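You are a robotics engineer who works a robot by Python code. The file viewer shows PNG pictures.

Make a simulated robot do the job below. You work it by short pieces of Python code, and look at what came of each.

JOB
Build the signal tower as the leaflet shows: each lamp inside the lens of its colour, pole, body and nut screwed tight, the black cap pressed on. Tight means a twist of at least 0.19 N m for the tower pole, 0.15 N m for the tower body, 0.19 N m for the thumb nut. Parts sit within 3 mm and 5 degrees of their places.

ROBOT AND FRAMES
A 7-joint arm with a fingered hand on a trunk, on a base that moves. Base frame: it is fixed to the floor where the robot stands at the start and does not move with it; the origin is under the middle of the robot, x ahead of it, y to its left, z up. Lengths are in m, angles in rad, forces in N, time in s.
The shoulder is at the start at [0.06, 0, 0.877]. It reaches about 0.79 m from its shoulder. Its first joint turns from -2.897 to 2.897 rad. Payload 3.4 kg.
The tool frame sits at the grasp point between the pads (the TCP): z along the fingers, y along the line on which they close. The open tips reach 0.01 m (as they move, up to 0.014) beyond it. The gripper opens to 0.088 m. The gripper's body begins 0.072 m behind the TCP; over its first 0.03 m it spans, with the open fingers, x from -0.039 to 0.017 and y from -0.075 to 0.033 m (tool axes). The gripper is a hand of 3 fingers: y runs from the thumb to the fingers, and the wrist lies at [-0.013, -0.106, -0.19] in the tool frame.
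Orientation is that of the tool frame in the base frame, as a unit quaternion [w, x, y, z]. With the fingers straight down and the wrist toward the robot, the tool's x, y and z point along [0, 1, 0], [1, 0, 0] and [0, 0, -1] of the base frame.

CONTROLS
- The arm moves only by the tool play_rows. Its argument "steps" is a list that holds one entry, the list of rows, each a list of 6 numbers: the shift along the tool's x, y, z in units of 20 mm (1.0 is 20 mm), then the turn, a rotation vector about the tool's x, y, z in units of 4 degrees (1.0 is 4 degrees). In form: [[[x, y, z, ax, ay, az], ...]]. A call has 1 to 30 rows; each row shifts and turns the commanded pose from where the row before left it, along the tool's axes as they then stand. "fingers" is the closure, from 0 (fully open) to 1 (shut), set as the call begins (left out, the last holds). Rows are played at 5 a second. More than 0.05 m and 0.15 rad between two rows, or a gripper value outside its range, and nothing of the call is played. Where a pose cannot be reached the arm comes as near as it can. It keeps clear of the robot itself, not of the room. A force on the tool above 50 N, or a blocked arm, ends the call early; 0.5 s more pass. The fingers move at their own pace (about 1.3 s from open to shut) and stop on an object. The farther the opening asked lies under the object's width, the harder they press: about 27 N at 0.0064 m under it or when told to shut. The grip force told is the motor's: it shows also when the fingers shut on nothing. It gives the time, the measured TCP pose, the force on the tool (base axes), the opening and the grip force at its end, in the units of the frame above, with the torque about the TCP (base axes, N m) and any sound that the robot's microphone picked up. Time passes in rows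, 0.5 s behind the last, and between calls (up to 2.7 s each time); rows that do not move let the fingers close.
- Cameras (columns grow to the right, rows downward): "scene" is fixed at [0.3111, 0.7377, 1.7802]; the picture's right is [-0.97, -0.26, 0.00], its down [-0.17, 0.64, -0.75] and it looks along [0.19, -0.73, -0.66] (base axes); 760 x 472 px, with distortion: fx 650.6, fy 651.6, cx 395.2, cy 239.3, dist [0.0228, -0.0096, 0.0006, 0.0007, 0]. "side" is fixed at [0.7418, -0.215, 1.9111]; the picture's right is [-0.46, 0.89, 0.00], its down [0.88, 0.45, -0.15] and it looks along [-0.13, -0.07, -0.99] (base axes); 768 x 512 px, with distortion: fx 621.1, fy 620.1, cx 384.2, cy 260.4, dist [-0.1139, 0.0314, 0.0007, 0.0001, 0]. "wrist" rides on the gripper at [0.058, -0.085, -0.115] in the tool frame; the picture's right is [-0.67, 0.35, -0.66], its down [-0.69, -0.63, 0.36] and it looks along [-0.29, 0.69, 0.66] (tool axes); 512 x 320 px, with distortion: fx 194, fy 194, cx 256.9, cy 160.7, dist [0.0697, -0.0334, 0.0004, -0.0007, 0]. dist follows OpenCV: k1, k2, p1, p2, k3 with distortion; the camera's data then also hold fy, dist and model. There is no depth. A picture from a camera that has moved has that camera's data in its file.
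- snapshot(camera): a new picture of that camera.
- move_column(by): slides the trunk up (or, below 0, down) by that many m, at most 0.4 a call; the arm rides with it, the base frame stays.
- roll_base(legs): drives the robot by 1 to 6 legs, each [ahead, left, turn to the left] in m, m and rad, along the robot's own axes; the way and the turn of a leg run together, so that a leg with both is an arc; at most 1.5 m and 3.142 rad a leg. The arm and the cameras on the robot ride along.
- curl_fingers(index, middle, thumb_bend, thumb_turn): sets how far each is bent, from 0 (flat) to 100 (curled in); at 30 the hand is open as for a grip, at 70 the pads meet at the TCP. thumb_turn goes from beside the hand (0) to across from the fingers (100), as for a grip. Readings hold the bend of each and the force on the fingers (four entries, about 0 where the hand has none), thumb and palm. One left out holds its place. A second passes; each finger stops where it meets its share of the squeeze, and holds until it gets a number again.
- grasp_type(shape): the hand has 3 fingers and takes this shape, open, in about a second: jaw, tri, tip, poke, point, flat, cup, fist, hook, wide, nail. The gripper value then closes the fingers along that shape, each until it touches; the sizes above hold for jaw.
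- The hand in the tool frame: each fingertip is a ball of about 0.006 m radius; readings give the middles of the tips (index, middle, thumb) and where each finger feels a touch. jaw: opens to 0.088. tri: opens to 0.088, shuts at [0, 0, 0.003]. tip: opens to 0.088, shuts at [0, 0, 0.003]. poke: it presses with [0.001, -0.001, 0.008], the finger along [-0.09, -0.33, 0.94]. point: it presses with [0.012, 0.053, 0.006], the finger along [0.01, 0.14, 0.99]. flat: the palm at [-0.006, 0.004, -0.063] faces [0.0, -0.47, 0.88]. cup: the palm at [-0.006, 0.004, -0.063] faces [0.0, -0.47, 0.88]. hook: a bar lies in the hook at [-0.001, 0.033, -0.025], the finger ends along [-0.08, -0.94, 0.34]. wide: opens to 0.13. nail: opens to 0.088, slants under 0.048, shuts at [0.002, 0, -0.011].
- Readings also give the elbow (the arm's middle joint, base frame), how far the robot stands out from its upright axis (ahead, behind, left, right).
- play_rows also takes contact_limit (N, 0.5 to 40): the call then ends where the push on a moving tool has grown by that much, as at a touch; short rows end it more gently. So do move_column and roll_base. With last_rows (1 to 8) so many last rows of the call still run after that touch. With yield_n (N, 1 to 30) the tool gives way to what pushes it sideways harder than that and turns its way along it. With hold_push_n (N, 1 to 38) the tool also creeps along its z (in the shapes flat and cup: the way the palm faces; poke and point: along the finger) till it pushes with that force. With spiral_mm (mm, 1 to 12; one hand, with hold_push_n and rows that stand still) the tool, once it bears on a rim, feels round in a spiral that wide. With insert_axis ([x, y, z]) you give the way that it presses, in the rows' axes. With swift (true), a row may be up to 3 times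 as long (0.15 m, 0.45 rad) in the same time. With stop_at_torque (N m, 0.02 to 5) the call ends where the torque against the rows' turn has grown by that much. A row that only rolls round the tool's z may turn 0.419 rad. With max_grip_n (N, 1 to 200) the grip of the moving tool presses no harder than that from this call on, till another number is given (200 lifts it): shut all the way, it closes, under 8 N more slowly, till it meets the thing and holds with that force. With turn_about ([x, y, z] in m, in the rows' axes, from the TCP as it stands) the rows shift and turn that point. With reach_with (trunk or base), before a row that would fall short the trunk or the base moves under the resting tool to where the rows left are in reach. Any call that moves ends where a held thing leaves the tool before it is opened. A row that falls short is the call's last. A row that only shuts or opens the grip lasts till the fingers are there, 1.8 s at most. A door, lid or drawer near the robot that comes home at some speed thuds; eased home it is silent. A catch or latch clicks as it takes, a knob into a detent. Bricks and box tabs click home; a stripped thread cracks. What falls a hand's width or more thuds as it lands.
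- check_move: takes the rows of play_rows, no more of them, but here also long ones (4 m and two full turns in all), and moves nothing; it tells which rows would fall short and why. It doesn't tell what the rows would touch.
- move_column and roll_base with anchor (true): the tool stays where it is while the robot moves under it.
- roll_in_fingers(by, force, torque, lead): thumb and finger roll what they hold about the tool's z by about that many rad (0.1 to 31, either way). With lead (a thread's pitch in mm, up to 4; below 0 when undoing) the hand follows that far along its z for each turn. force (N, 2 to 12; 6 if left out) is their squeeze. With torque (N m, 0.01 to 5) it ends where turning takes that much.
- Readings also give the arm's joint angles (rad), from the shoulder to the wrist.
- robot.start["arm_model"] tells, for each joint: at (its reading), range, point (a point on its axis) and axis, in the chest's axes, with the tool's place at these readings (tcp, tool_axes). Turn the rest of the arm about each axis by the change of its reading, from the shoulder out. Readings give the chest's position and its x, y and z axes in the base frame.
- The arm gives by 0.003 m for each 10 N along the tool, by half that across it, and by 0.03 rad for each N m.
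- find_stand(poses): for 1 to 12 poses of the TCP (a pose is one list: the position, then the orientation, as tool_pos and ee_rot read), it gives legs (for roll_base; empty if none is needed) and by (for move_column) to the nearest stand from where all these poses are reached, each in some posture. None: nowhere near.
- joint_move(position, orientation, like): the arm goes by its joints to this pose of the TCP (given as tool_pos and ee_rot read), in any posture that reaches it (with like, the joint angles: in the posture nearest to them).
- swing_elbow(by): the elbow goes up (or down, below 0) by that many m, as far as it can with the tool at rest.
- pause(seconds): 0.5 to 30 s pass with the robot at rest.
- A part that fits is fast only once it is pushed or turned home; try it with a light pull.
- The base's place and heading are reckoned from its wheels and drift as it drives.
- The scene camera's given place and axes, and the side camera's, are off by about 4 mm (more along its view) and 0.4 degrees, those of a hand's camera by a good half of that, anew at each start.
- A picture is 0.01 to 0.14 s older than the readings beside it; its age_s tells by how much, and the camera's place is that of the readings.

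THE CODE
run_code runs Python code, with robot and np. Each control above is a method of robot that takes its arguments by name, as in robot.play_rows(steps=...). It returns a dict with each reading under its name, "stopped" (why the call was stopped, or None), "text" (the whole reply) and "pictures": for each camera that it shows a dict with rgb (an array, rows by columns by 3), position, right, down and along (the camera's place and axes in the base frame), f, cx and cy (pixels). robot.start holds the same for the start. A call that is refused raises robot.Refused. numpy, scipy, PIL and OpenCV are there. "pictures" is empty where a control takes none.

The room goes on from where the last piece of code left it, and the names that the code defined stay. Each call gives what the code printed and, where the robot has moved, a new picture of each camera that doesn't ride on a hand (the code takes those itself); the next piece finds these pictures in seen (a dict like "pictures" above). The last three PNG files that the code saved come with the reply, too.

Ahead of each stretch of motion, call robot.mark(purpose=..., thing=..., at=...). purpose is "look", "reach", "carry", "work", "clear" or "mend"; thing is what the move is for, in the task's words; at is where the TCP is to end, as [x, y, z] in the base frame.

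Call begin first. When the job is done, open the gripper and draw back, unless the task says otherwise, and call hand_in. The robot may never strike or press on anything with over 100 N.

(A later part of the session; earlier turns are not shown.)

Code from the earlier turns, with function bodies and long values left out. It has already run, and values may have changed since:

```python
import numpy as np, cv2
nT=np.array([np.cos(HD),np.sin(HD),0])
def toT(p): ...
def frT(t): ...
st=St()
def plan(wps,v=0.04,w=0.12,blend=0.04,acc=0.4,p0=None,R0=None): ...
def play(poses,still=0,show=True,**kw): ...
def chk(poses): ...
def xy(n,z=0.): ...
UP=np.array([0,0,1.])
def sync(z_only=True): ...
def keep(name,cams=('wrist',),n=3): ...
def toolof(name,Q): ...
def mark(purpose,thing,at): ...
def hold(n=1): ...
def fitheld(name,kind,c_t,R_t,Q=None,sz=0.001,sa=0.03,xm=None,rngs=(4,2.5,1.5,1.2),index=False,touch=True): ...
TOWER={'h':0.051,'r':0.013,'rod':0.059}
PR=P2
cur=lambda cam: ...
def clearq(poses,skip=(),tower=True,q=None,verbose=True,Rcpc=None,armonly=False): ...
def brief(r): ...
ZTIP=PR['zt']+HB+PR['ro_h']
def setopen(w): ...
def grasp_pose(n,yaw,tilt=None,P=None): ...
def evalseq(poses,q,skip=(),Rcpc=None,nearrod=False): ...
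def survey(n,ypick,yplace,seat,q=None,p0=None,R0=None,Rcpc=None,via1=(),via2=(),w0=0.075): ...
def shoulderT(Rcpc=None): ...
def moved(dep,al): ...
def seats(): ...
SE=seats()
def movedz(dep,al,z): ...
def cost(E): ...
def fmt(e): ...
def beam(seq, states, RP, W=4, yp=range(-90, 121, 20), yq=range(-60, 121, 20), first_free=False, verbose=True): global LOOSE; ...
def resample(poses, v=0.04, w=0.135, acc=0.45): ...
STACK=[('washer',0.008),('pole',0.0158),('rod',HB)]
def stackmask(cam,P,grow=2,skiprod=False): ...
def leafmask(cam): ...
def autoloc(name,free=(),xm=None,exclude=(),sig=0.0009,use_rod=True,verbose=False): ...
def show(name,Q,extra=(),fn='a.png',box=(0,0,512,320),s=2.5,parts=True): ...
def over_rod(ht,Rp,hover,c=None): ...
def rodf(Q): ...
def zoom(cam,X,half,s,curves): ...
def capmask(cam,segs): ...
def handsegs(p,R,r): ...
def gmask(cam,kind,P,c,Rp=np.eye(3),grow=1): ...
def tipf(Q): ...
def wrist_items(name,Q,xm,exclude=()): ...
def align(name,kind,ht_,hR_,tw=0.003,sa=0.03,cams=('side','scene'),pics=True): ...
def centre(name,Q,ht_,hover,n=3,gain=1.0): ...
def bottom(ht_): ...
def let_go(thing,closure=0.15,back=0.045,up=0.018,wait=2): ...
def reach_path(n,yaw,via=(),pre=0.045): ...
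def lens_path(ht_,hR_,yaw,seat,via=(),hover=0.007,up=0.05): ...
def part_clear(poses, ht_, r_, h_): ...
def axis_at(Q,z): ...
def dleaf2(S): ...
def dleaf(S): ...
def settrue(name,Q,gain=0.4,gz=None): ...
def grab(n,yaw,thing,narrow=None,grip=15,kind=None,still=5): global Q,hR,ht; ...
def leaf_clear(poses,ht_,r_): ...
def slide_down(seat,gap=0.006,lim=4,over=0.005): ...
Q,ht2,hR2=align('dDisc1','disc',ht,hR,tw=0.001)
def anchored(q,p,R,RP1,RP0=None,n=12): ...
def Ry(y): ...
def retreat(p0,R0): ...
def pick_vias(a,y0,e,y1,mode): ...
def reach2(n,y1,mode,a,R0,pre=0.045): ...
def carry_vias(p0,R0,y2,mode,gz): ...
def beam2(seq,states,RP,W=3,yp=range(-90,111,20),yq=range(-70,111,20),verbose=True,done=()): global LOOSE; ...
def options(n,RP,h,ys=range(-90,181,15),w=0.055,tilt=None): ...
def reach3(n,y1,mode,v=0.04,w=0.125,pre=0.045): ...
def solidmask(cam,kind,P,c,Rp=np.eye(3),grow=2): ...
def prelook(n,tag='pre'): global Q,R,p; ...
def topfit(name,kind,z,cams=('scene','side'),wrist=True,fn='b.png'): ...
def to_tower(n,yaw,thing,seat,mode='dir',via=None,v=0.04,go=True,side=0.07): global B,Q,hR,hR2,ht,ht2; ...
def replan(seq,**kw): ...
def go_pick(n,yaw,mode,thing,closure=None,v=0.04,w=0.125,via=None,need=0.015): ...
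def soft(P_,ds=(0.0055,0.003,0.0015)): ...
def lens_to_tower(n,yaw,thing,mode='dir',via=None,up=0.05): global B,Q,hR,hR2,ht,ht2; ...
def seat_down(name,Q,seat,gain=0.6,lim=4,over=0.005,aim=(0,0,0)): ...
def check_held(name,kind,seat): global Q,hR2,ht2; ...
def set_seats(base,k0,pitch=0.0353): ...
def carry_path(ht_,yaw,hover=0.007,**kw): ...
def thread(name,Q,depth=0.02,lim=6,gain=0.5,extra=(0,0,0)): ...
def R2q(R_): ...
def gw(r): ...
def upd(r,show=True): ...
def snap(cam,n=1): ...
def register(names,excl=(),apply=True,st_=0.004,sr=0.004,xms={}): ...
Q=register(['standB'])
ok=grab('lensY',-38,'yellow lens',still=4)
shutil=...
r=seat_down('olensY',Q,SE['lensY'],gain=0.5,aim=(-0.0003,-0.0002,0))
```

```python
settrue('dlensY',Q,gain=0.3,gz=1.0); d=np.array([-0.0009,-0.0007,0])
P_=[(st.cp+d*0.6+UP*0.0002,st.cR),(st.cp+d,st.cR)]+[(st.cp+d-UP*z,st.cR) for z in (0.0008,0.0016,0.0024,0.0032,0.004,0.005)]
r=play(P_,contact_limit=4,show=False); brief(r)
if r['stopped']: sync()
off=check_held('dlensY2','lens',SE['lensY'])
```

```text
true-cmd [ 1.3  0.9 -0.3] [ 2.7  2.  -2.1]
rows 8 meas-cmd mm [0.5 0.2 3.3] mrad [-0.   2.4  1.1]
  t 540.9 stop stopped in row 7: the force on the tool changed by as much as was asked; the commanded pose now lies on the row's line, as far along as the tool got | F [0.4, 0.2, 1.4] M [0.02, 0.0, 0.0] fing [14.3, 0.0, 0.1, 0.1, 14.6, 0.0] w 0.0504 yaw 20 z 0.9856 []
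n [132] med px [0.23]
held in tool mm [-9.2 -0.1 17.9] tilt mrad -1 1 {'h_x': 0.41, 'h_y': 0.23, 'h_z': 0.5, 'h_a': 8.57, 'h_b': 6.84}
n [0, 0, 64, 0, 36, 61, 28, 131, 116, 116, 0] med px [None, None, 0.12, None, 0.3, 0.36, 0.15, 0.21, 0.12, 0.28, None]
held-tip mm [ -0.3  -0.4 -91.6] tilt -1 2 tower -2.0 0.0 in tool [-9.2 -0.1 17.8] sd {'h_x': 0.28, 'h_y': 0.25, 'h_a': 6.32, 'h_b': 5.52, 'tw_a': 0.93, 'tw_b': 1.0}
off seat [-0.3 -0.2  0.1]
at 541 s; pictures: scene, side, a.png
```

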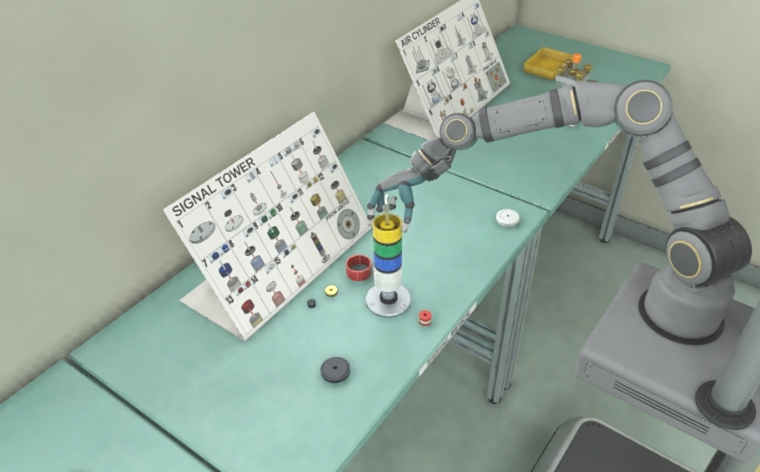

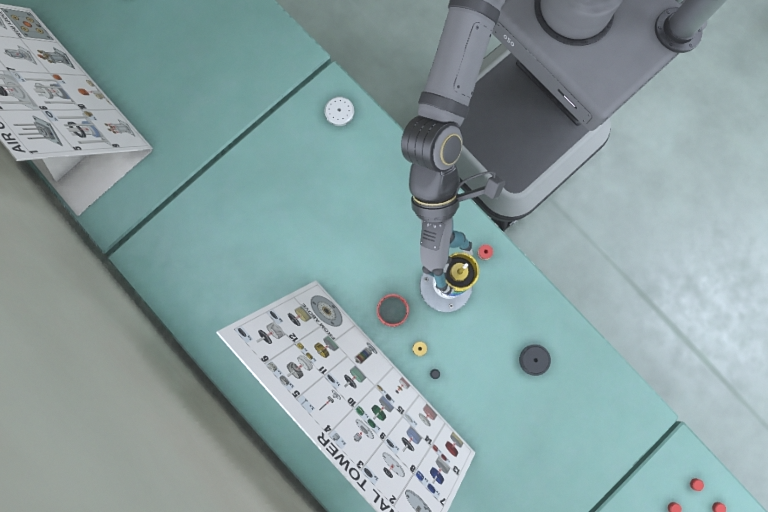

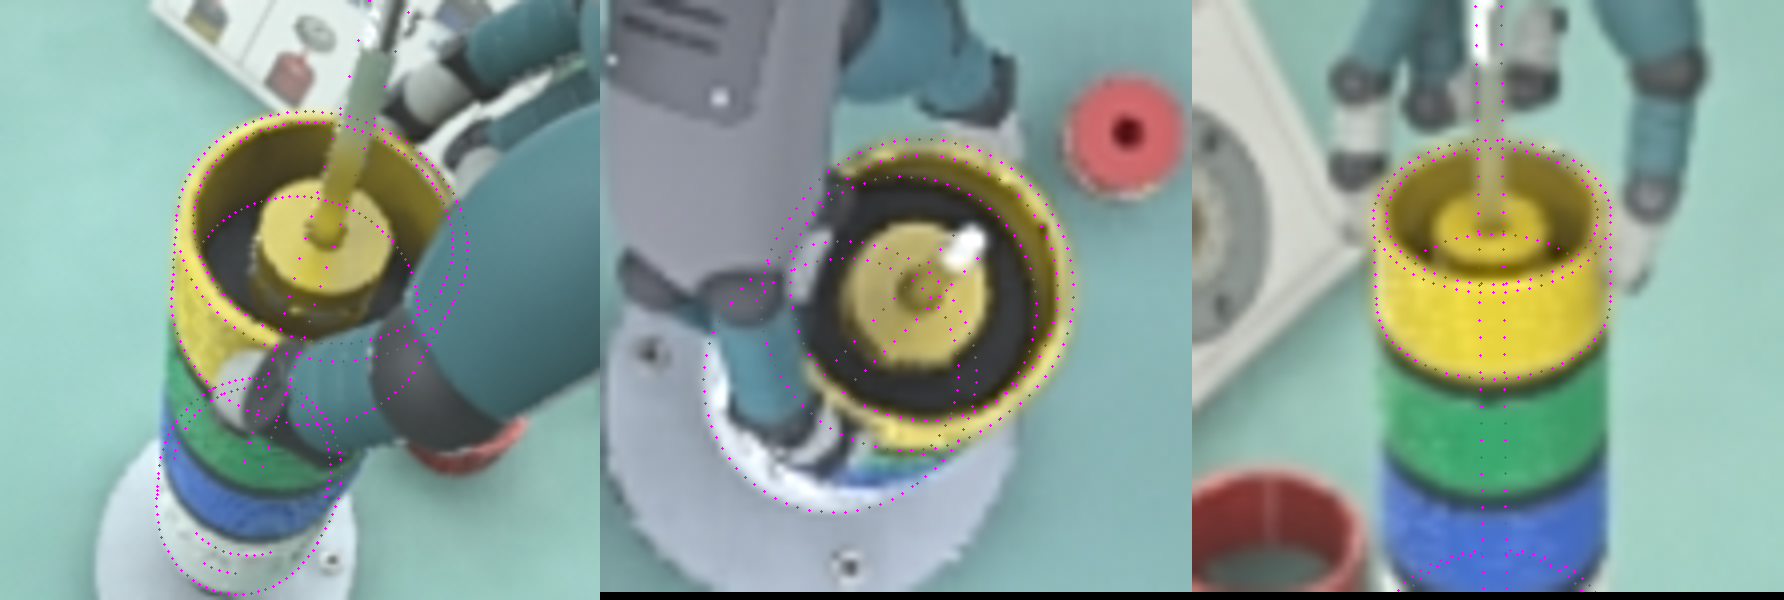

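```python
settrue('dlensY2',Q,gz=0.8); STACK.append(('lens',0.1853)); TOWER['h']=0.213
S=replan([('disc4',SE['top3']),('lampR',SE['lampR']),('lensR',SE['lensR'])],yp=range(-46,35,8),yq=range(-30,46,15),W=4)
for s_ in S[1:3]:
    print(round(s_[0],1)); [print('    ',*x) for x in s_[4]]
```

```text
true-cmd [0.5 0.2 1.2] [ 0.7  0.3 -1.2]
cost 37.5
    disc4 pick 18 top n17 lim 0.87 st 0.14 28:tower [-0.3  1.2  0.5  1.2 -0.4  0.1  0.5]
    disc4 place 0 dir n13 lim 0.91 st 0.12 27:tower n4 lim 0.90 st 0.09 57:tower [0.3 0.5 0.7 1.7 0.  0.3 0.4]
    lampR pick -14 cw n8 lim 0.34 st 0.30 16:tower [ 0.2  0.7  0.6  2.2  0.4 -0.6  0.1]
    lampR place 30 late n14 lim 0.34 st 0.29 21:tower n4 lim 1.01 st 0.07 65:tower [ 0.3  0.7  0.6  1.3  0.4  0.8 -0.4]
    lensR pick 18 dir n7 lim 0.68 st 0.12 19:leaf [ 0.1  1.4  0.5  0.7  0.3  0.6 -0.5]
    lensR place 0 late n12 lim 0.69 st 0.21 26:tower n4 lim 0.94 st 0.07 67:tower [0.1 0.4 0.4 1.6 0.4 0.4 0.1]
40.3
     disc4 pick 18 top n17 lim 0.87 st 0.14 28:tower [-0.3  1.2  0.5  1.2 -0.4  0.1  0.5]
     disc4 place 0 dir n13 lim 0.91 st 0.12 27:tower n4 lim 0.90 st 0.09 57:tower [0.3 0.5 0.7 1.7 0.  0.3 0.4]
     lampR pick -14 cw n8 lim 0.34 st 0.30 16:tower [ 0.2  0.7  0.6  2.2  0.4 -0.6  0.1]
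     lampR place 30 late n14 lim 0.34 st 0.29 21:tower n4 lim 1.01 st 0.07 65:tower [ 0.3  0.7  0.6  1.3  0.4  0.8 -0.4]
     lensR pick 18 dir n7 lim 0.68 st 0.12 19:leaf [ 0.1  1.4  0.5  0.7  0.3  0.6 -0.5]
     lensR place -30 late n14 lim 0.71 st 0.25 23:tower n4 lim 0.84 st 0.07 67:tower [-0.7  0.3 -0.3  1.7 -0.4  0.4  1.5]
at 541 s; pictures: none, as the robot has not moved
```

```python
r=let_go('yellow lens',back=0.045,up=0.025)
ok=r['stopped'] is None and go_pick('disc4',12,'top','black disc'); print(ok)
if ok:
    shutil.copy('a.png','b.png'); print(grab('disc4',12,'black disc',still=4))
```

```text
rows 6 meas-cmd mm [ 0.3  1.3 -1.1] mrad [-0.3  2.3  1.5]
  t 543.5 stop None | F [-0.2, -1.4, 0.0] M [-0.02, 0.04, 0.01] fing [0.0, 0.0, 0.0, 0.0, 0.0, 0.0] w 0.0776 yaw 20 z 1.0105 []
n17 lim 0.94 st 0.14 44:tower q pre [-0.37  1.01  0.38  1.28 -0.4   0.1   0.8 ]
every row is in reach
rows 17 meas-cmd mm [0.4 1.9 0. ] mrad [ 1.4 -1.5 -1.7]
  t 547.7 stop None | F [0.3, 0.2, 0.0] M [0.03, 0.02, -0.02] fing [0.1, 0.1, 0.1, 0.1, 0.0, 0.1] w 0.0776 yaw 12 z 0.836 []
[-0.38, 1.012, 0.375, 1.265, -0.368, 0.11, 0.777]
  fit {'disc4': (58, 0.12)}
  disc4 shift mm [-0.6  0.5  0. ]
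true-cmd [0.3 2.1 0.3] [ 1.2 -0.6 -2.3]
True
rows 6 meas-cmd mm [ 1.8 -2.  -0.9] mrad [ 1.4 -1.5 -1.7]
  t 549.4 stop None | F [0.3, -0.1, -0.9] M [-0.01, 0.0, 0.0] fing [0.0, 0.0, 0.0, 0.0, 0.0, 0.0] w 0.0776 yaw 12 z 0.7901 []
  grasp err mm [-0.7  2.4  0.6] part moved [0.  0.2 0. ] (75, 0.08)
true-cmd [ 0.7 -2.2 -0.6] [ 1.  -1.3 -2.4]
rows 5 meas-cmd mm [ 0.5 -0.2 -0.6] mrad [-0.2  1.2 -3.4]
  t 550.9 stop None | F [-0.2, -0.4, 0.4] M [0.01, 0.03, 0.01] fing [0.6, 0.1, 0.0, 0.0, 1.1, 0.1] w 0.0583 yaw 12 z 0.7905 []
  touch [[0.0, 0.0291, 0.0042], None, [-0.0013, -0.0307, 0.0063]]
n [61] med px [0.11]
held in tool mm [-3.   0.8  8.7] tilt mrad 0 6 {'h_x': 0.33, 'h_y': 0.14, 'h_z': 0.4, 'h_a': 14.5, 'h_b': 11.29}
true-cmd [ 0.2 -0.9 -0.2] [-0.5  1.  -2.9]
True
at 551 s; pictures: scene, side, b.png, a.png
```

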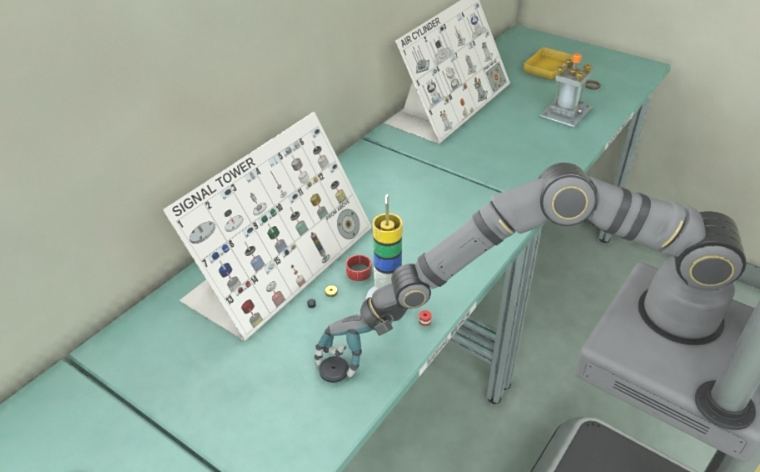

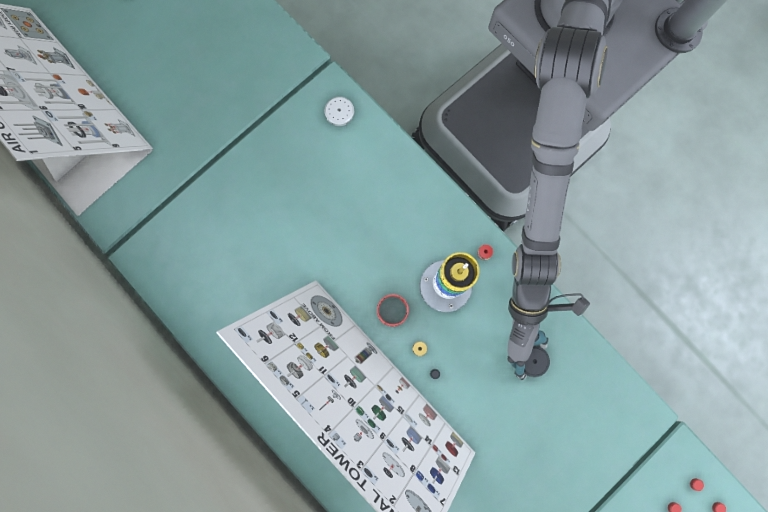

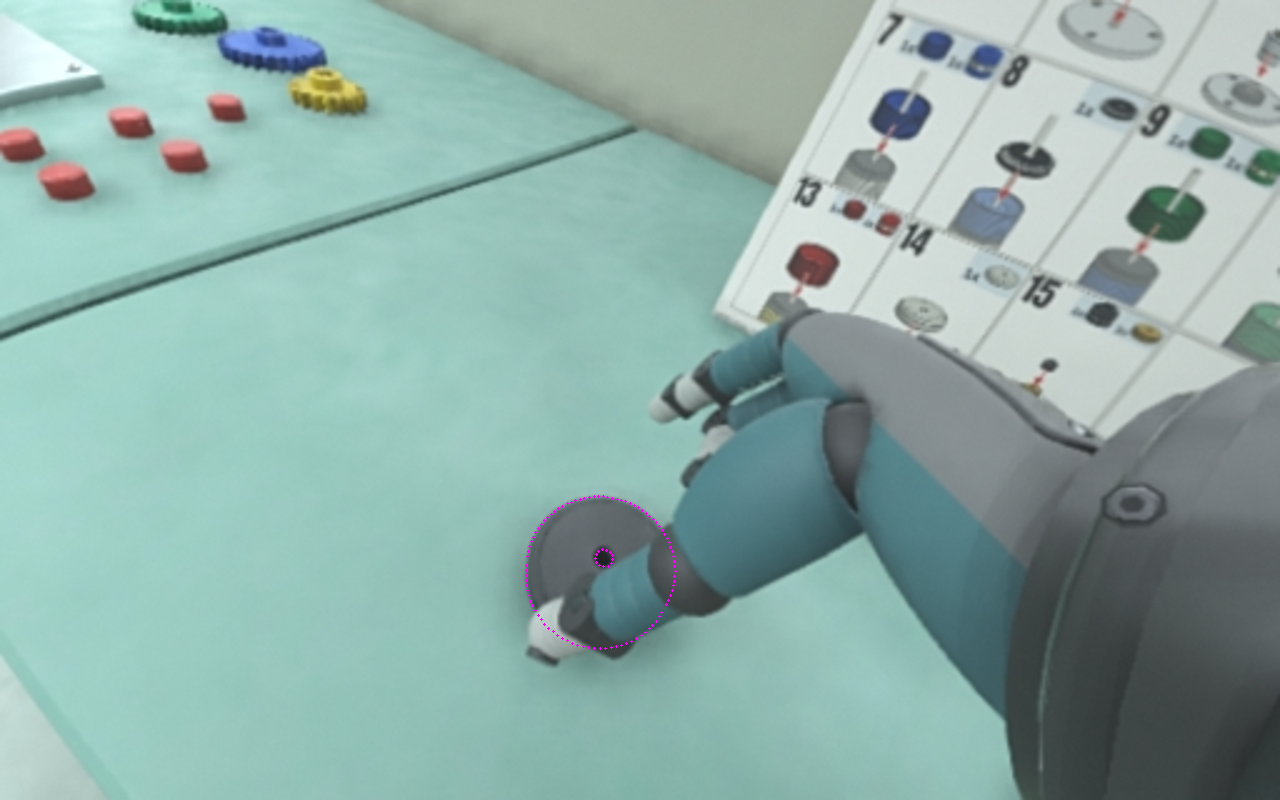

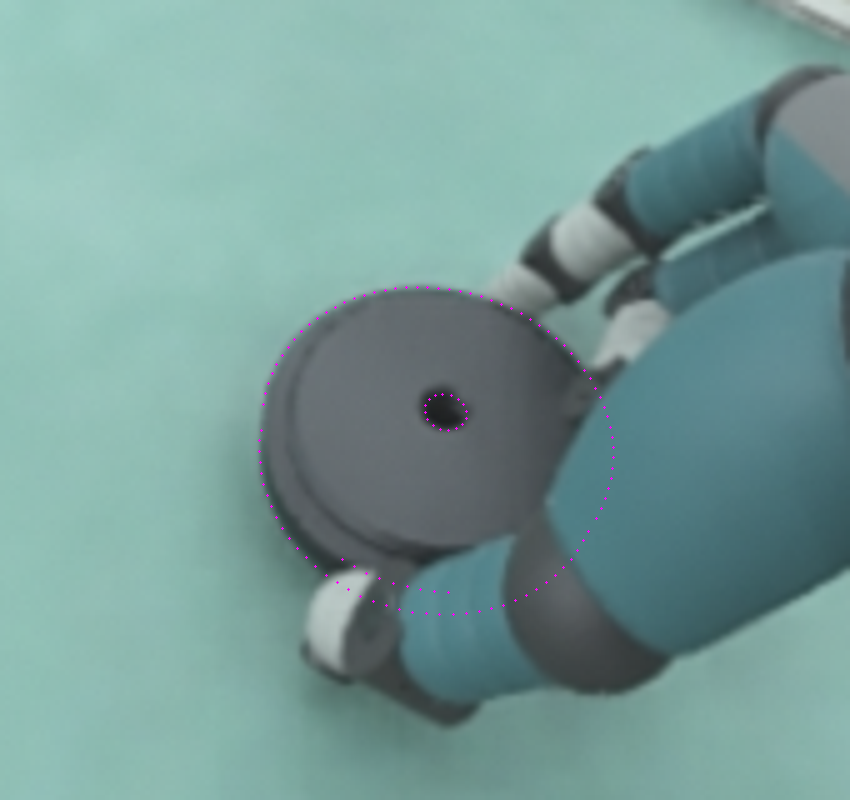

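```python
r=play(hold(2),show=False); brief(r); print(r.get('touch'))
if min(r['finger forces'][0],r['finger forces'][4])>6:
    keep('gdisc4',n=2); Q=autoloc('gdisc4',exclude=['disc4']); p,R=toolof('gdisc4',Q); ht,hR=fitheld('gdisc4','disc',R.T@(xy('disc4')-p),R.T,Q=Q,sz=0.0005,index=True)
    print(to_tower('disc4',0,'black disc',SE['top3'],'late',side=0.085))
```

```text
rows 2 meas-cmd mm [ 0.5  0.1 -0.7] mrad [ 1.3 -1.4  0.1]
  t 551.8 stop None | F [-0.1, 0.1, 0.3] M [0.0, -0.02, -0.02] fing [13.6, 0.0, 0.0, 0.1, 13.8, 0.1] w 0.0486 yaw 12 z 0.7903 []
[[0.0002, 0.0288, 0.0034], None, [0.0, -0.0258, 0.0034]]
n [59] med px [0.09]
held in tool mm [-3.3  1.5  8.9] tilt mrad -6 -1 {'h_x': 0.34, 'h_y': 0.14, 'h_z': 0.4, 'h_a': 14.57, 'h_b': 12.31}
15 part-rod 33.2 part-leaf 159.9
n 15 err 0 lim 0.98(j2) step 0.15 q [0.33 0.37 0.71 1.54 0.06 0.53 0.39] sw -15 | trod 25(r14,s0), tower 43(r1,s21), lampR 107(r0,s18), cap 116(r0,s3)
every row is in reach
rows 15 meas-cmd mm [ 0.2 -0.7  0.5] mrad [-3.6 -1.3  5.5]
  t 555.2 stop None | F [-0.5, 0.0, 0.1] M [0.03, 0.03, 0.07] fing [13.4, 0.0, 0.0, 0.0, 13.4, 0.0] w 0.0491 yaw 0 z 1.0752 []
[[-0.0002, 0.0282, 0.0033], None, [-0.0011, -0.0256, 0.0029]] [0.333, 0.377, 0.724, 1.525, 0.054, 0.538, 0.389]
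n [59] med px [0.11]
held in tool mm [-3.7  1.4  8.7] tilt mrad -18 -1 {'h_x': 0.47, 'h_y': 0.13, 'h_z': 0.55, 'h_a': 13.46, 'h_b': 12.42}
n [0, 0, 0, 13, 48, 9, 59, 59, 58, 0] med px [None, None, None, 0.13, 0.23, 0.31, 0.13, 0.13, 0.1, None]
held-tip mm [ 0.4 -0.5  8.1] tilt -18 1 tower -2.0 0.0 in tool [-3.6  1.3  8.5] sd {'h_x': 0.32, 'h_y': 0.34, 'h_a': 9.33, 'h_b': 10.99, 'tw_a': 1.0, 'tw_b': 1.0}
true-cmd [ 0.8 -0.1  1. ]
True
at 555 s; pictures: scene, side, a.png
```

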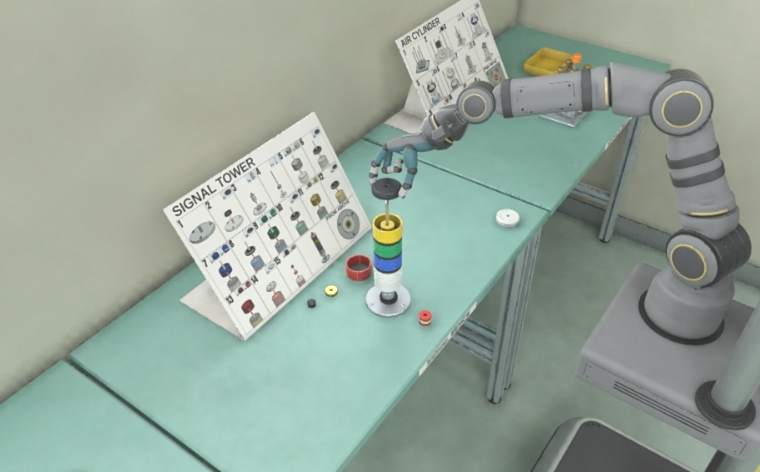

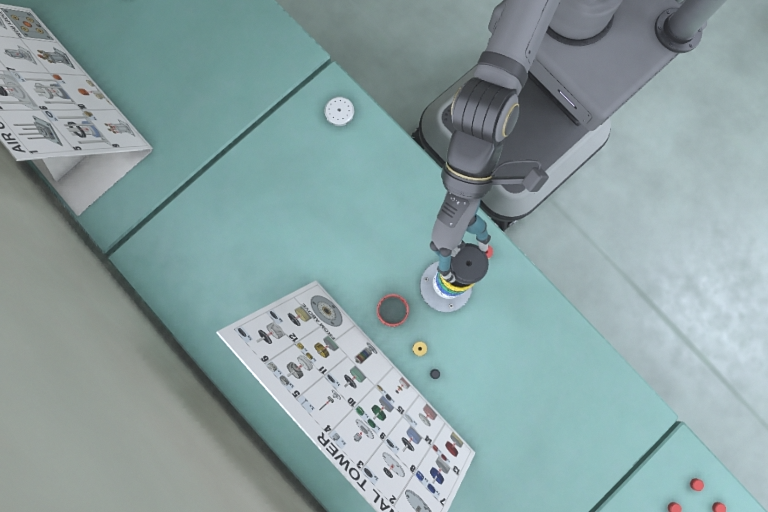

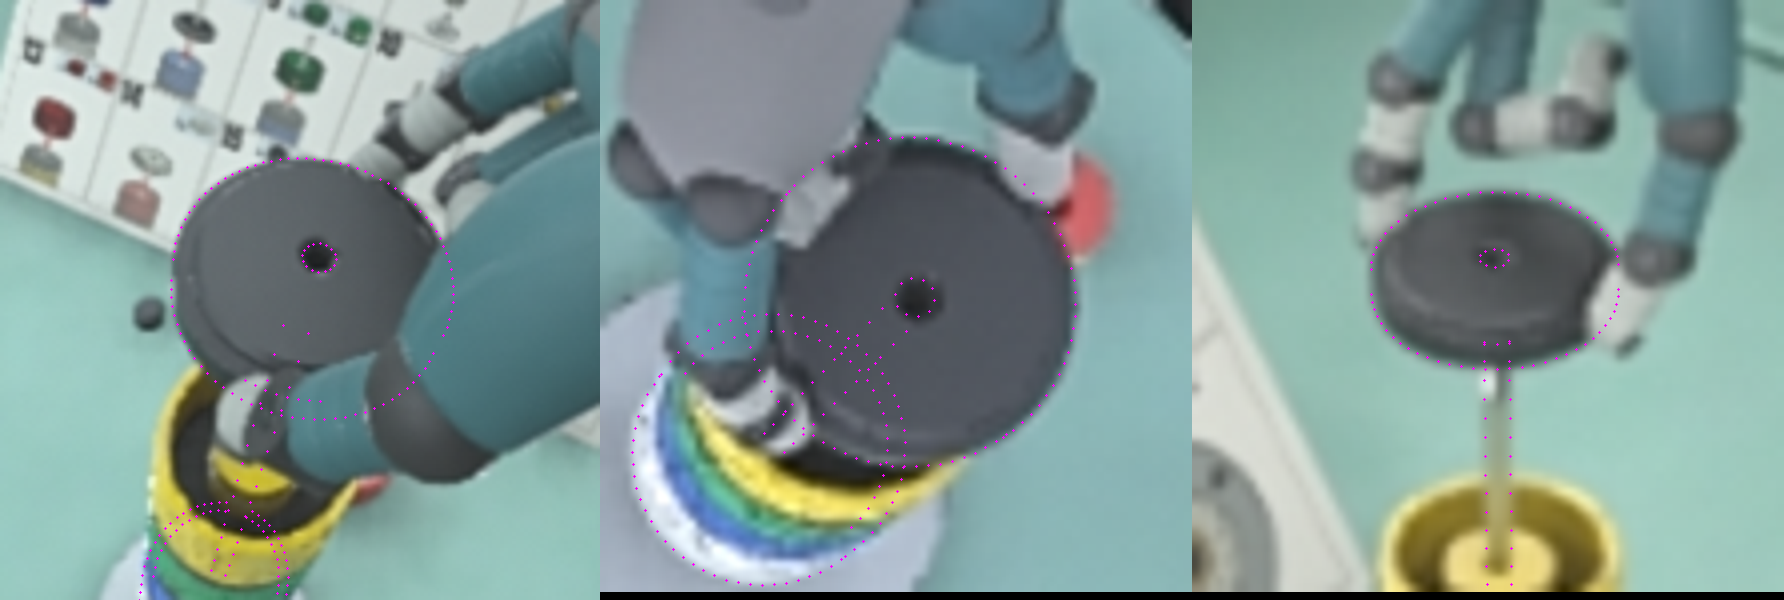

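```python
ht,hR=ht2,hR2
r=thread('odisc4',Q,depth=0.012,gain=0.55)
if r['stopped'] is None:
    r=slide_down(SE['top3']); off=check_held('ddisc4','disc',SE['top3'])
else: off=check_held('tdisc4','disc',ZTIP-PR['zt'])
```

```text
true-cmd [ 0.8 -0.1  1. ] [-5.1 -2.6  6.1]
  shift [-0.   0.5  0. ]
rows 9 meas-cmd mm [-0.5 -0.2  0. ] mrad [-2.5 -3.2  2.6]
  t 557.6 stop None | F [-1.5, -1.2, 0.4] M [0.0, 0.0, 0.0] fing [12.9, 0.0, 0.1, 0.0, 12.9, 0.0] w 0.0491 yaw 0 z 1.0522 []
  bottom-tip -15.4 [[-0.0005, 0.0292, 0.0031], None, [0.0011, -0.0259, 0.0026]]
rows 4 meas-cmd mm [-0.3 -0.9  0.7] mrad [-2.5 -3.2  2.6]
  t 558.8 stop None | F [-1.3, -1.1, 0.5] M [-0.03, 0.02, -0.06] fing [13.0, 0.0, 0.0, 0.1, 13.6, 0.1] w 0.0491 yaw 0 z 1.0074 []
rows 8 meas-cmd mm [-0.  -0.9  4.7] mrad [-1.8 -0.4  3.4]
  t 561.0 stop stopped in row 8: the force on the tool changed by as much as was asked; the commanded pose now lies on the row's line, as far along as the tool got | F [-0.6, -0.2, 0.9] M [-0.03, 0.01, 0.01] fing [13.3, 0.1, 0.1, 0.0, 13.5, 0.1] w 0.0493 yaw 0 z 1.0004 []
  bottom 209.7 seat 210.0 [[-0.0005, 0.0285, 0.0042], None, [0.001, -0.0254, 0.0027]]
n [56] med px [0.15]
held in tool mm [-2.9  1.5  8.9] tilt mrad -3 2 {'h_x': 0.49, 'h_y': 0.15, 'h_z': 0.61, 'h_a': 17.1, 'h_b': 15.27}
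n [0, 0, 0, 12, 60, 19, 57, 55, 50, 0] med px [None, None, None, 0.17, 0.35, 0.27, 0.12, 0.12, 0.19, None]
held-tip mm [  0.2  -0.  -66.3] tilt 5 3 tower -2.0 0.0 in tool [-2.7  1.3  8.6] sd {'h_x': 0.32, 'h_y': 0.25, 'h_a': 11.3, 'h_b': 13.25, 'tw_a': 0.93, 'tw_b': 1.0}
off seat [0.2 0.1 0.6]
at 561 s; pictures: scene, side, a.png
```

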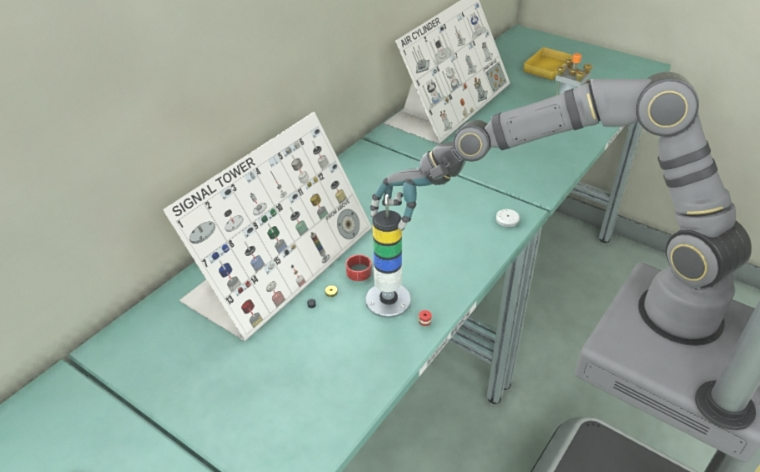

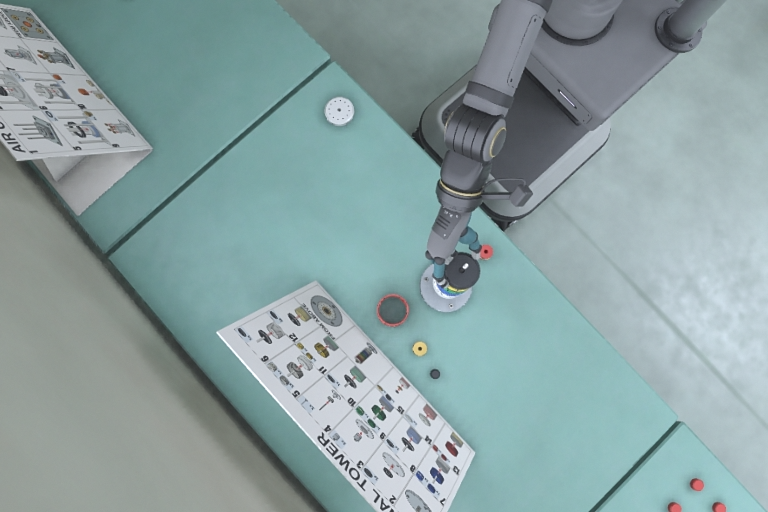

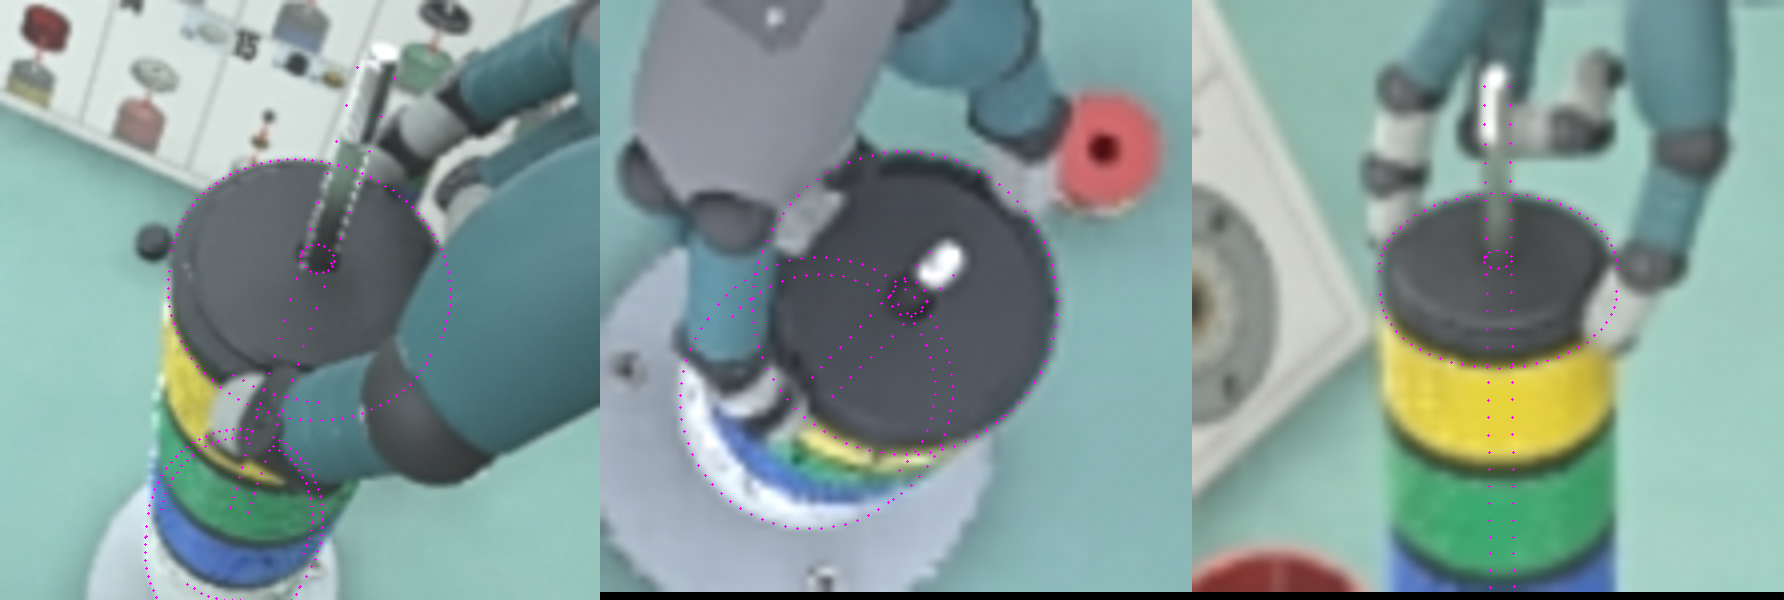

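```python
settrue('ddisc4',Q,gz=0.7); STACK.append(('disc',0.2104)); TOWER['h']=0.223
r=let_go('black disc',back=0.05,up=0.018)
keep('c_disc4',cams=('wrist','side','scene'),n=3); _=topfit('c_disc4','disc',0.2104)
setopen(0.058); print(toT(st.cp))
for y in (-12,-20,-28):
    g,Rg=grasp_pose('lampR',y)
    for nm,via in (('a',[(frT([0.07,0.41,1.01]),Ry(y*0.4)),(frT([0.04,0.47,0.93]),Ry(y))]),('b',[(frT([0.06,0.43,1.04]),Ry(y*0.7)),(frT([0.042,0.478,0.97]),Ry(y))])):
        A=plan(via+[(g+UP*0.075,Rg),(g+UP*0.045,Rg)],v=0.033,w=0.11,blend=0.035); print(y,nm,end=' '); qs=clearq(A+[(g,Rg)],skip=('lampR',))
```

```text
true-cmd [-0.1 -0.7  0.4] [-2.5 -2.   3.9]
rows 6 meas-cmd mm [-0.8  2.  -0.1] mrad [-1.6 -2.5  1.2]
  t 564.2 stop None | F [0.7, 0.1, 0.5] M [-0.02, -0.01, -0.01] fing [0.0, 0.0, 0.0, 0.1, 0.0, 0.0] w 0.0769 yaw 0 z 1.0186 []
n [94, 59, 80] med px [0.17, 0.28, 0.31]
disc off seat [-0.1 -0.1 -0.5] z 209.9 tilt 4 7 {'h_x': 0.14, 'h_y': 0.11, 'h_z': 0.2, 'h_a': 11.3, 'h_b': 8.38}
[0.1436 0.4235 1.0187]
-12 a n 11 err 0 lim 0.32(j4) step 0.40 q [ 0.16  0.73  0.59  2.17  0.35 -0.53  0.14] sw -22 | tower 19(r9,s1), trod 44(r9,s1), lensR 115(r10,s3), nut 158(r10,s1)
-12 b n 12 err 0 lim 0.34(j4) step 0.76 q [-0.65  0.64 -0.24  2.17 -0.15 -0.48  1.07] sw 8 | tower 19(r10,s1), trod 39(r1,s0), lensR 115(r11,s3), nut 158(r11,s1)
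-20 a n 11 err 0 lim 0.31(j4) step 1.09 q [-0.69  0.63 -0.22  2.18  0.19 -0.46  0.89] sw 7 | tower 24(r9,s1), trod 47(r0,s0), lensR 121(r10,s3), nut 163(r10,s0)
-20 b n 12 err 0 lim 0.00(j3) step 0.49 q [ 2.1  -0.72  2.57  2.18 -0.08 -0.45  1.35] sw 21 | tower 24(r0,s0), trod 41(r1,s0), lensR 121(r11,s3), nut 163(r11,s0)
-28 a n 11 err 1 lim 0.00(j7) step 1.58 q [ 0.3   0.91  0.88  2.17 -2.39  0.89  3.  ] sw -39 | tower 24(r0,s0), trod 47(r0,s0), lensR 126(r10,s1), nut 166(r10,s0)
-28 b n 12 err 0 lim 0.27(j3) step 0.59 q [ 1.78 -0.89  2.29  2.17 -0.15 -0.36  1.79] sw 37 | tower 24(r1,s0), trod 42(r1,s0), lensR 126(r11,s1), nut 167(r11,s0)
at 564 s; pictures: scene, side, b.png
```

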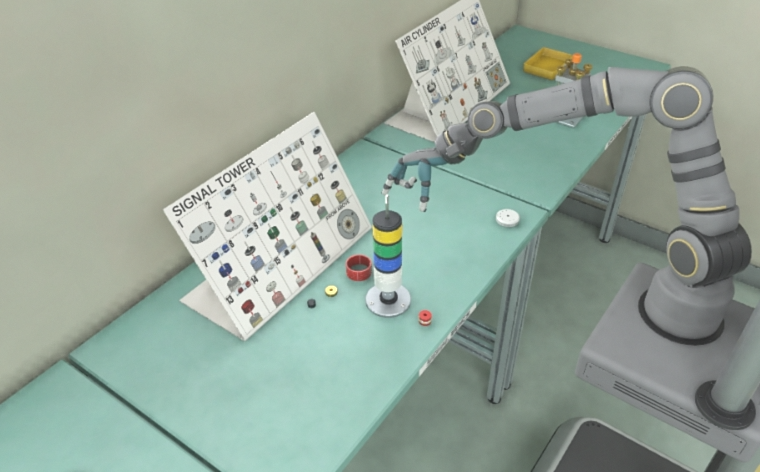

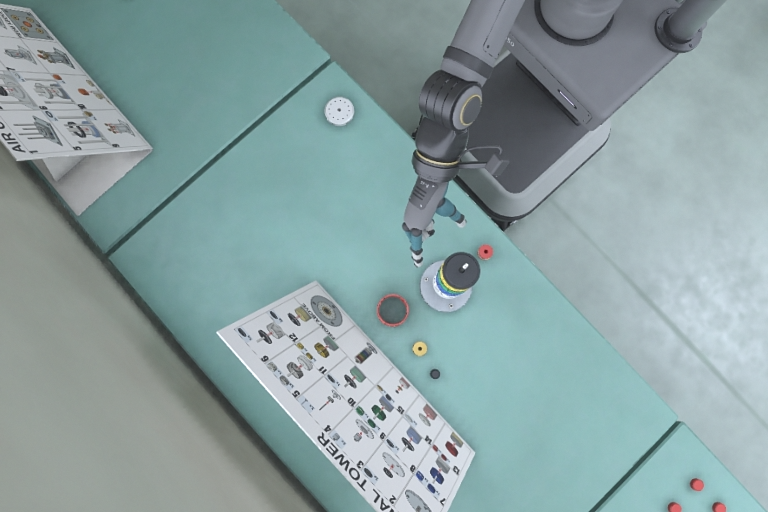

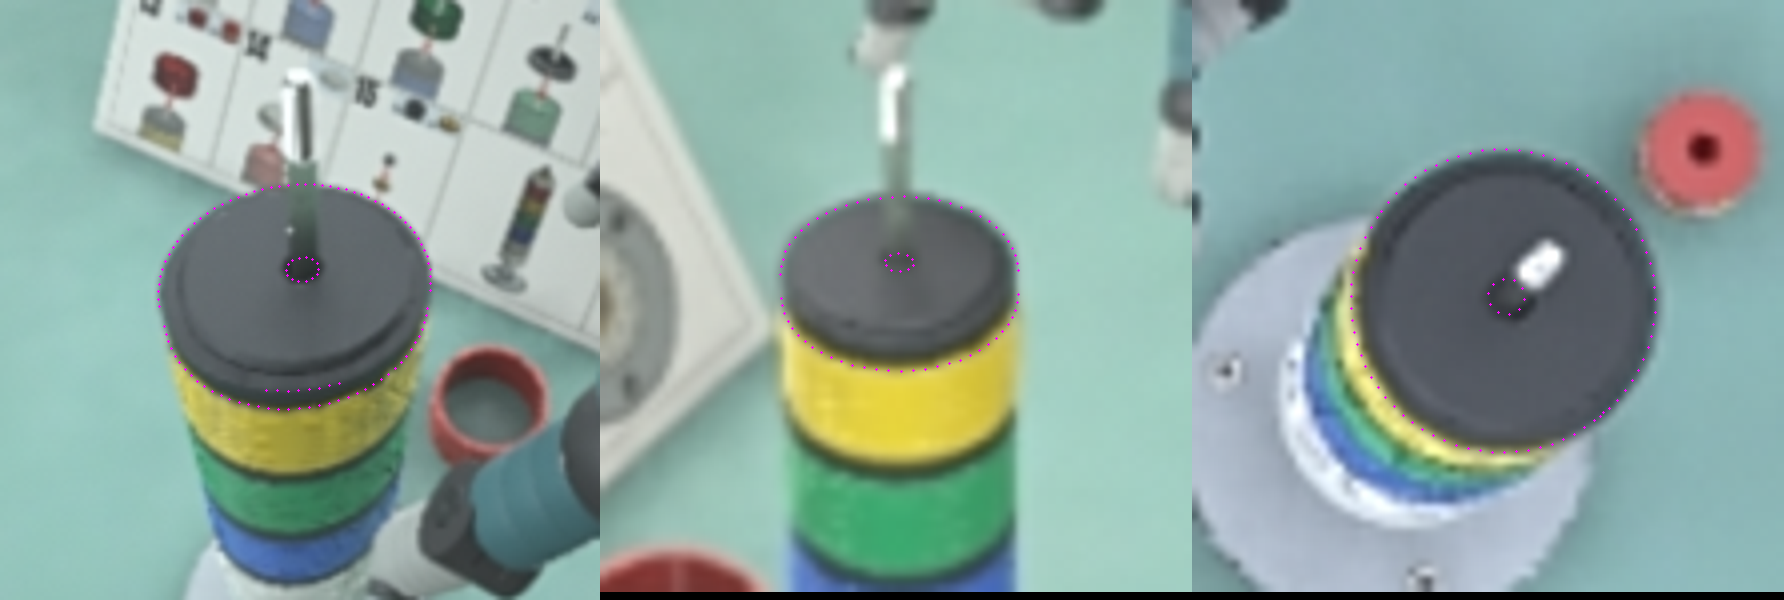

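```python
best=[]
for y in (-12,-20,-28):
    g,Rg=grasp_pose('lampR',y)
    for nm,via in (('c',[(frT([0.115,0.39,0.98]),Ry(3)),(frT([0.055,0.41,0.875]),Ry(y*0.3))]),('d',[(frT([0.12,0.39,0.98]),Ry(10)),(frT([0.06,0.40,0.86]),Ry(5))]),('e',[(frT([0.12,0.39,0.98]),Ry(5)),(frT([0.085,0.39,0.88]),Ry(0)),(frT([0.045,0.44,0.86]),Ry(y*0.6))])):
        A=plan(via+[(g+UP*0.062-nT*0.004,Rg),(g+UP*0.045,Rg)],v=0.033,w=0.1,blend=0.035); print(y,nm,end=' '); qs=clearq(A+[(g,Rg)],skip=('lampR',)); print('      min q2 %.2f'%min(q_[1] for q_ in qs))
```

```text
-12 c n 11 err 0 lim 0.32(j4) step 0.21 q [ 0.3   0.81  0.73  2.17  0.43 -0.57 -0.05] sw -30 | tower 19(r9,s1), trod 44(r9,s1), lensR 115(r10,s3), nut 158(r10,s1)
      min q2 0.44
-12 d n 12 err 0 lim 0.33(j4) step 0.19 q [ 0.34  0.83  0.77  2.17  0.46 -0.59 -0.1 ] sw -32 | tower 19(r11,s1), trod 44(r11,s1), lensR 115(r11,s3), nut 158(r11,s1)
      min q2 0.46
-12 e n 11 err 0 lim 0.31(j4) step 0.19 q [ 0.31  0.81  0.74  2.17  0.44 -0.58 -0.06] sw -30 | tower 19(r10,s1), trod 44(r10,s1), lensR 115(r10,s3), nut 158(r10,s1)
      min q2 0.45
-20 c n 11 err 0 lim 0.30(j4) step 0.22 q [ 0.2   0.78  0.69  2.18  0.59 -0.67  0.  ] sw -27 | tower 24(r9,s1), trod 49(r9,s1), lensR 121(r10,s3), nut 163(r10,s0)
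      min q2 0.44
-20 d n 13 err 0 lim 0.32(j4) step 0.18 q [ 0.25  0.81  0.75  2.18  0.6  -0.7  -0.05] sw -30 | tower 24(r11,s1), trod 49(r11,s1), lensR 121(r12,s3), nut 163(r12,s0)
      min q2 0.46
-20 e n 12 err 0 lim 0.29(j4) step 0.20 q [ 0.21  0.79  0.71  2.18  0.59 -0.68 -0.01] sw -28 | tower 24(r10,s1), trod 49(r10,s1), lensR 121(r11,s3), nut 163(r11,s0)
      min q2 0.45
-28 c n 12 err 0 lim 0.29(j4) step 0.20 q [ 0.1   0.77  0.66  2.17  0.75 -0.76  0.04] sw -26 | tower 28(r0,s0), trod 53(r0,s0), lensR 126(r11,s1), nut 167(r11,s0)
      min q2 0.44
-28 d n 14 err 0 lim 0.30(j4) step 0.18 q [ 0.16  0.81  0.73  2.17  0.75 -0.8  -0.01] sw -30 | tower 28(r0,s0), trod 53(r0,s0), lensR 126(r13,s1), nut 167(r13,s0)
      min q2 0.46
-28 e n 13 err 0 lim 0.28(j4) step 0.20 q [ 0.12  0.78  0.69  2.17  0.75 -0.78  0.02] sw -27 | tower 28(r0,s0), trod 53(r0,s0), lensR 125(r5,s0), nut 167(r12,s0)
      min q2 0.45
at 564 s; pictures: none, as the robot has not moved
```

```python
y=-20; g,Rg=grasp_pose('lampR',y)
A=plan([(frT([0.12,0.39,0.98]),Ry(8)),(frT([0.057,0.405,0.865]),Ry(2)),(g+UP*0.062-nT*0.006,Rg),(g+UP*0.045,Rg)],v=0.033,w=0.1,blend=0.035); qs=clearq(A+[(g,Rg)],skip=('lampR',))
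if chk(A):
    mark('reach','red lamp',g); r=play(A,show=False,fingers=0.35); brief(r); print(r['joint angles']); print(prelook('lampR'))
```

```text
n 12 err 0 lim 0.31(j4) step 0.19 q [ 0.24  0.8   0.74  2.18  0.6  -0.69 -0.04] sw -30 | tower 24(r10,s1), trod 49(r10,s1), lensR 121(r11,s3), nut 163(r11,s0)
every row is in reach
rows 11 meas-cmd mm [ 1.   1.6 -2.6] mrad [ 0.7 -0.1 -1. ]
  t 566.9 stop None | F [0.0, -0.5, -0.6] M [0.03, 0.03, -0.01] fing [0.0, 0.1, 0.0, 0.0, 0.1, 0.0] w 0.0584 yaw -20 z 0.8374 []
[0.239, 0.623, 0.759, 2.208, 0.738, -0.574, -0.07]
  fit {'lampR': (41, 0.15), 'nut': (50, 0.25), 'cap': (29, 0.2), 'stud': (51, 0.58)}
  lampR shift mm [-1.8  1.1  0. ]
true-cmd [-0.4  2.5 -1.1] [ 1.2 -3.8 -3.1]
True
at 567 s; pictures: scene, side, a.png
```

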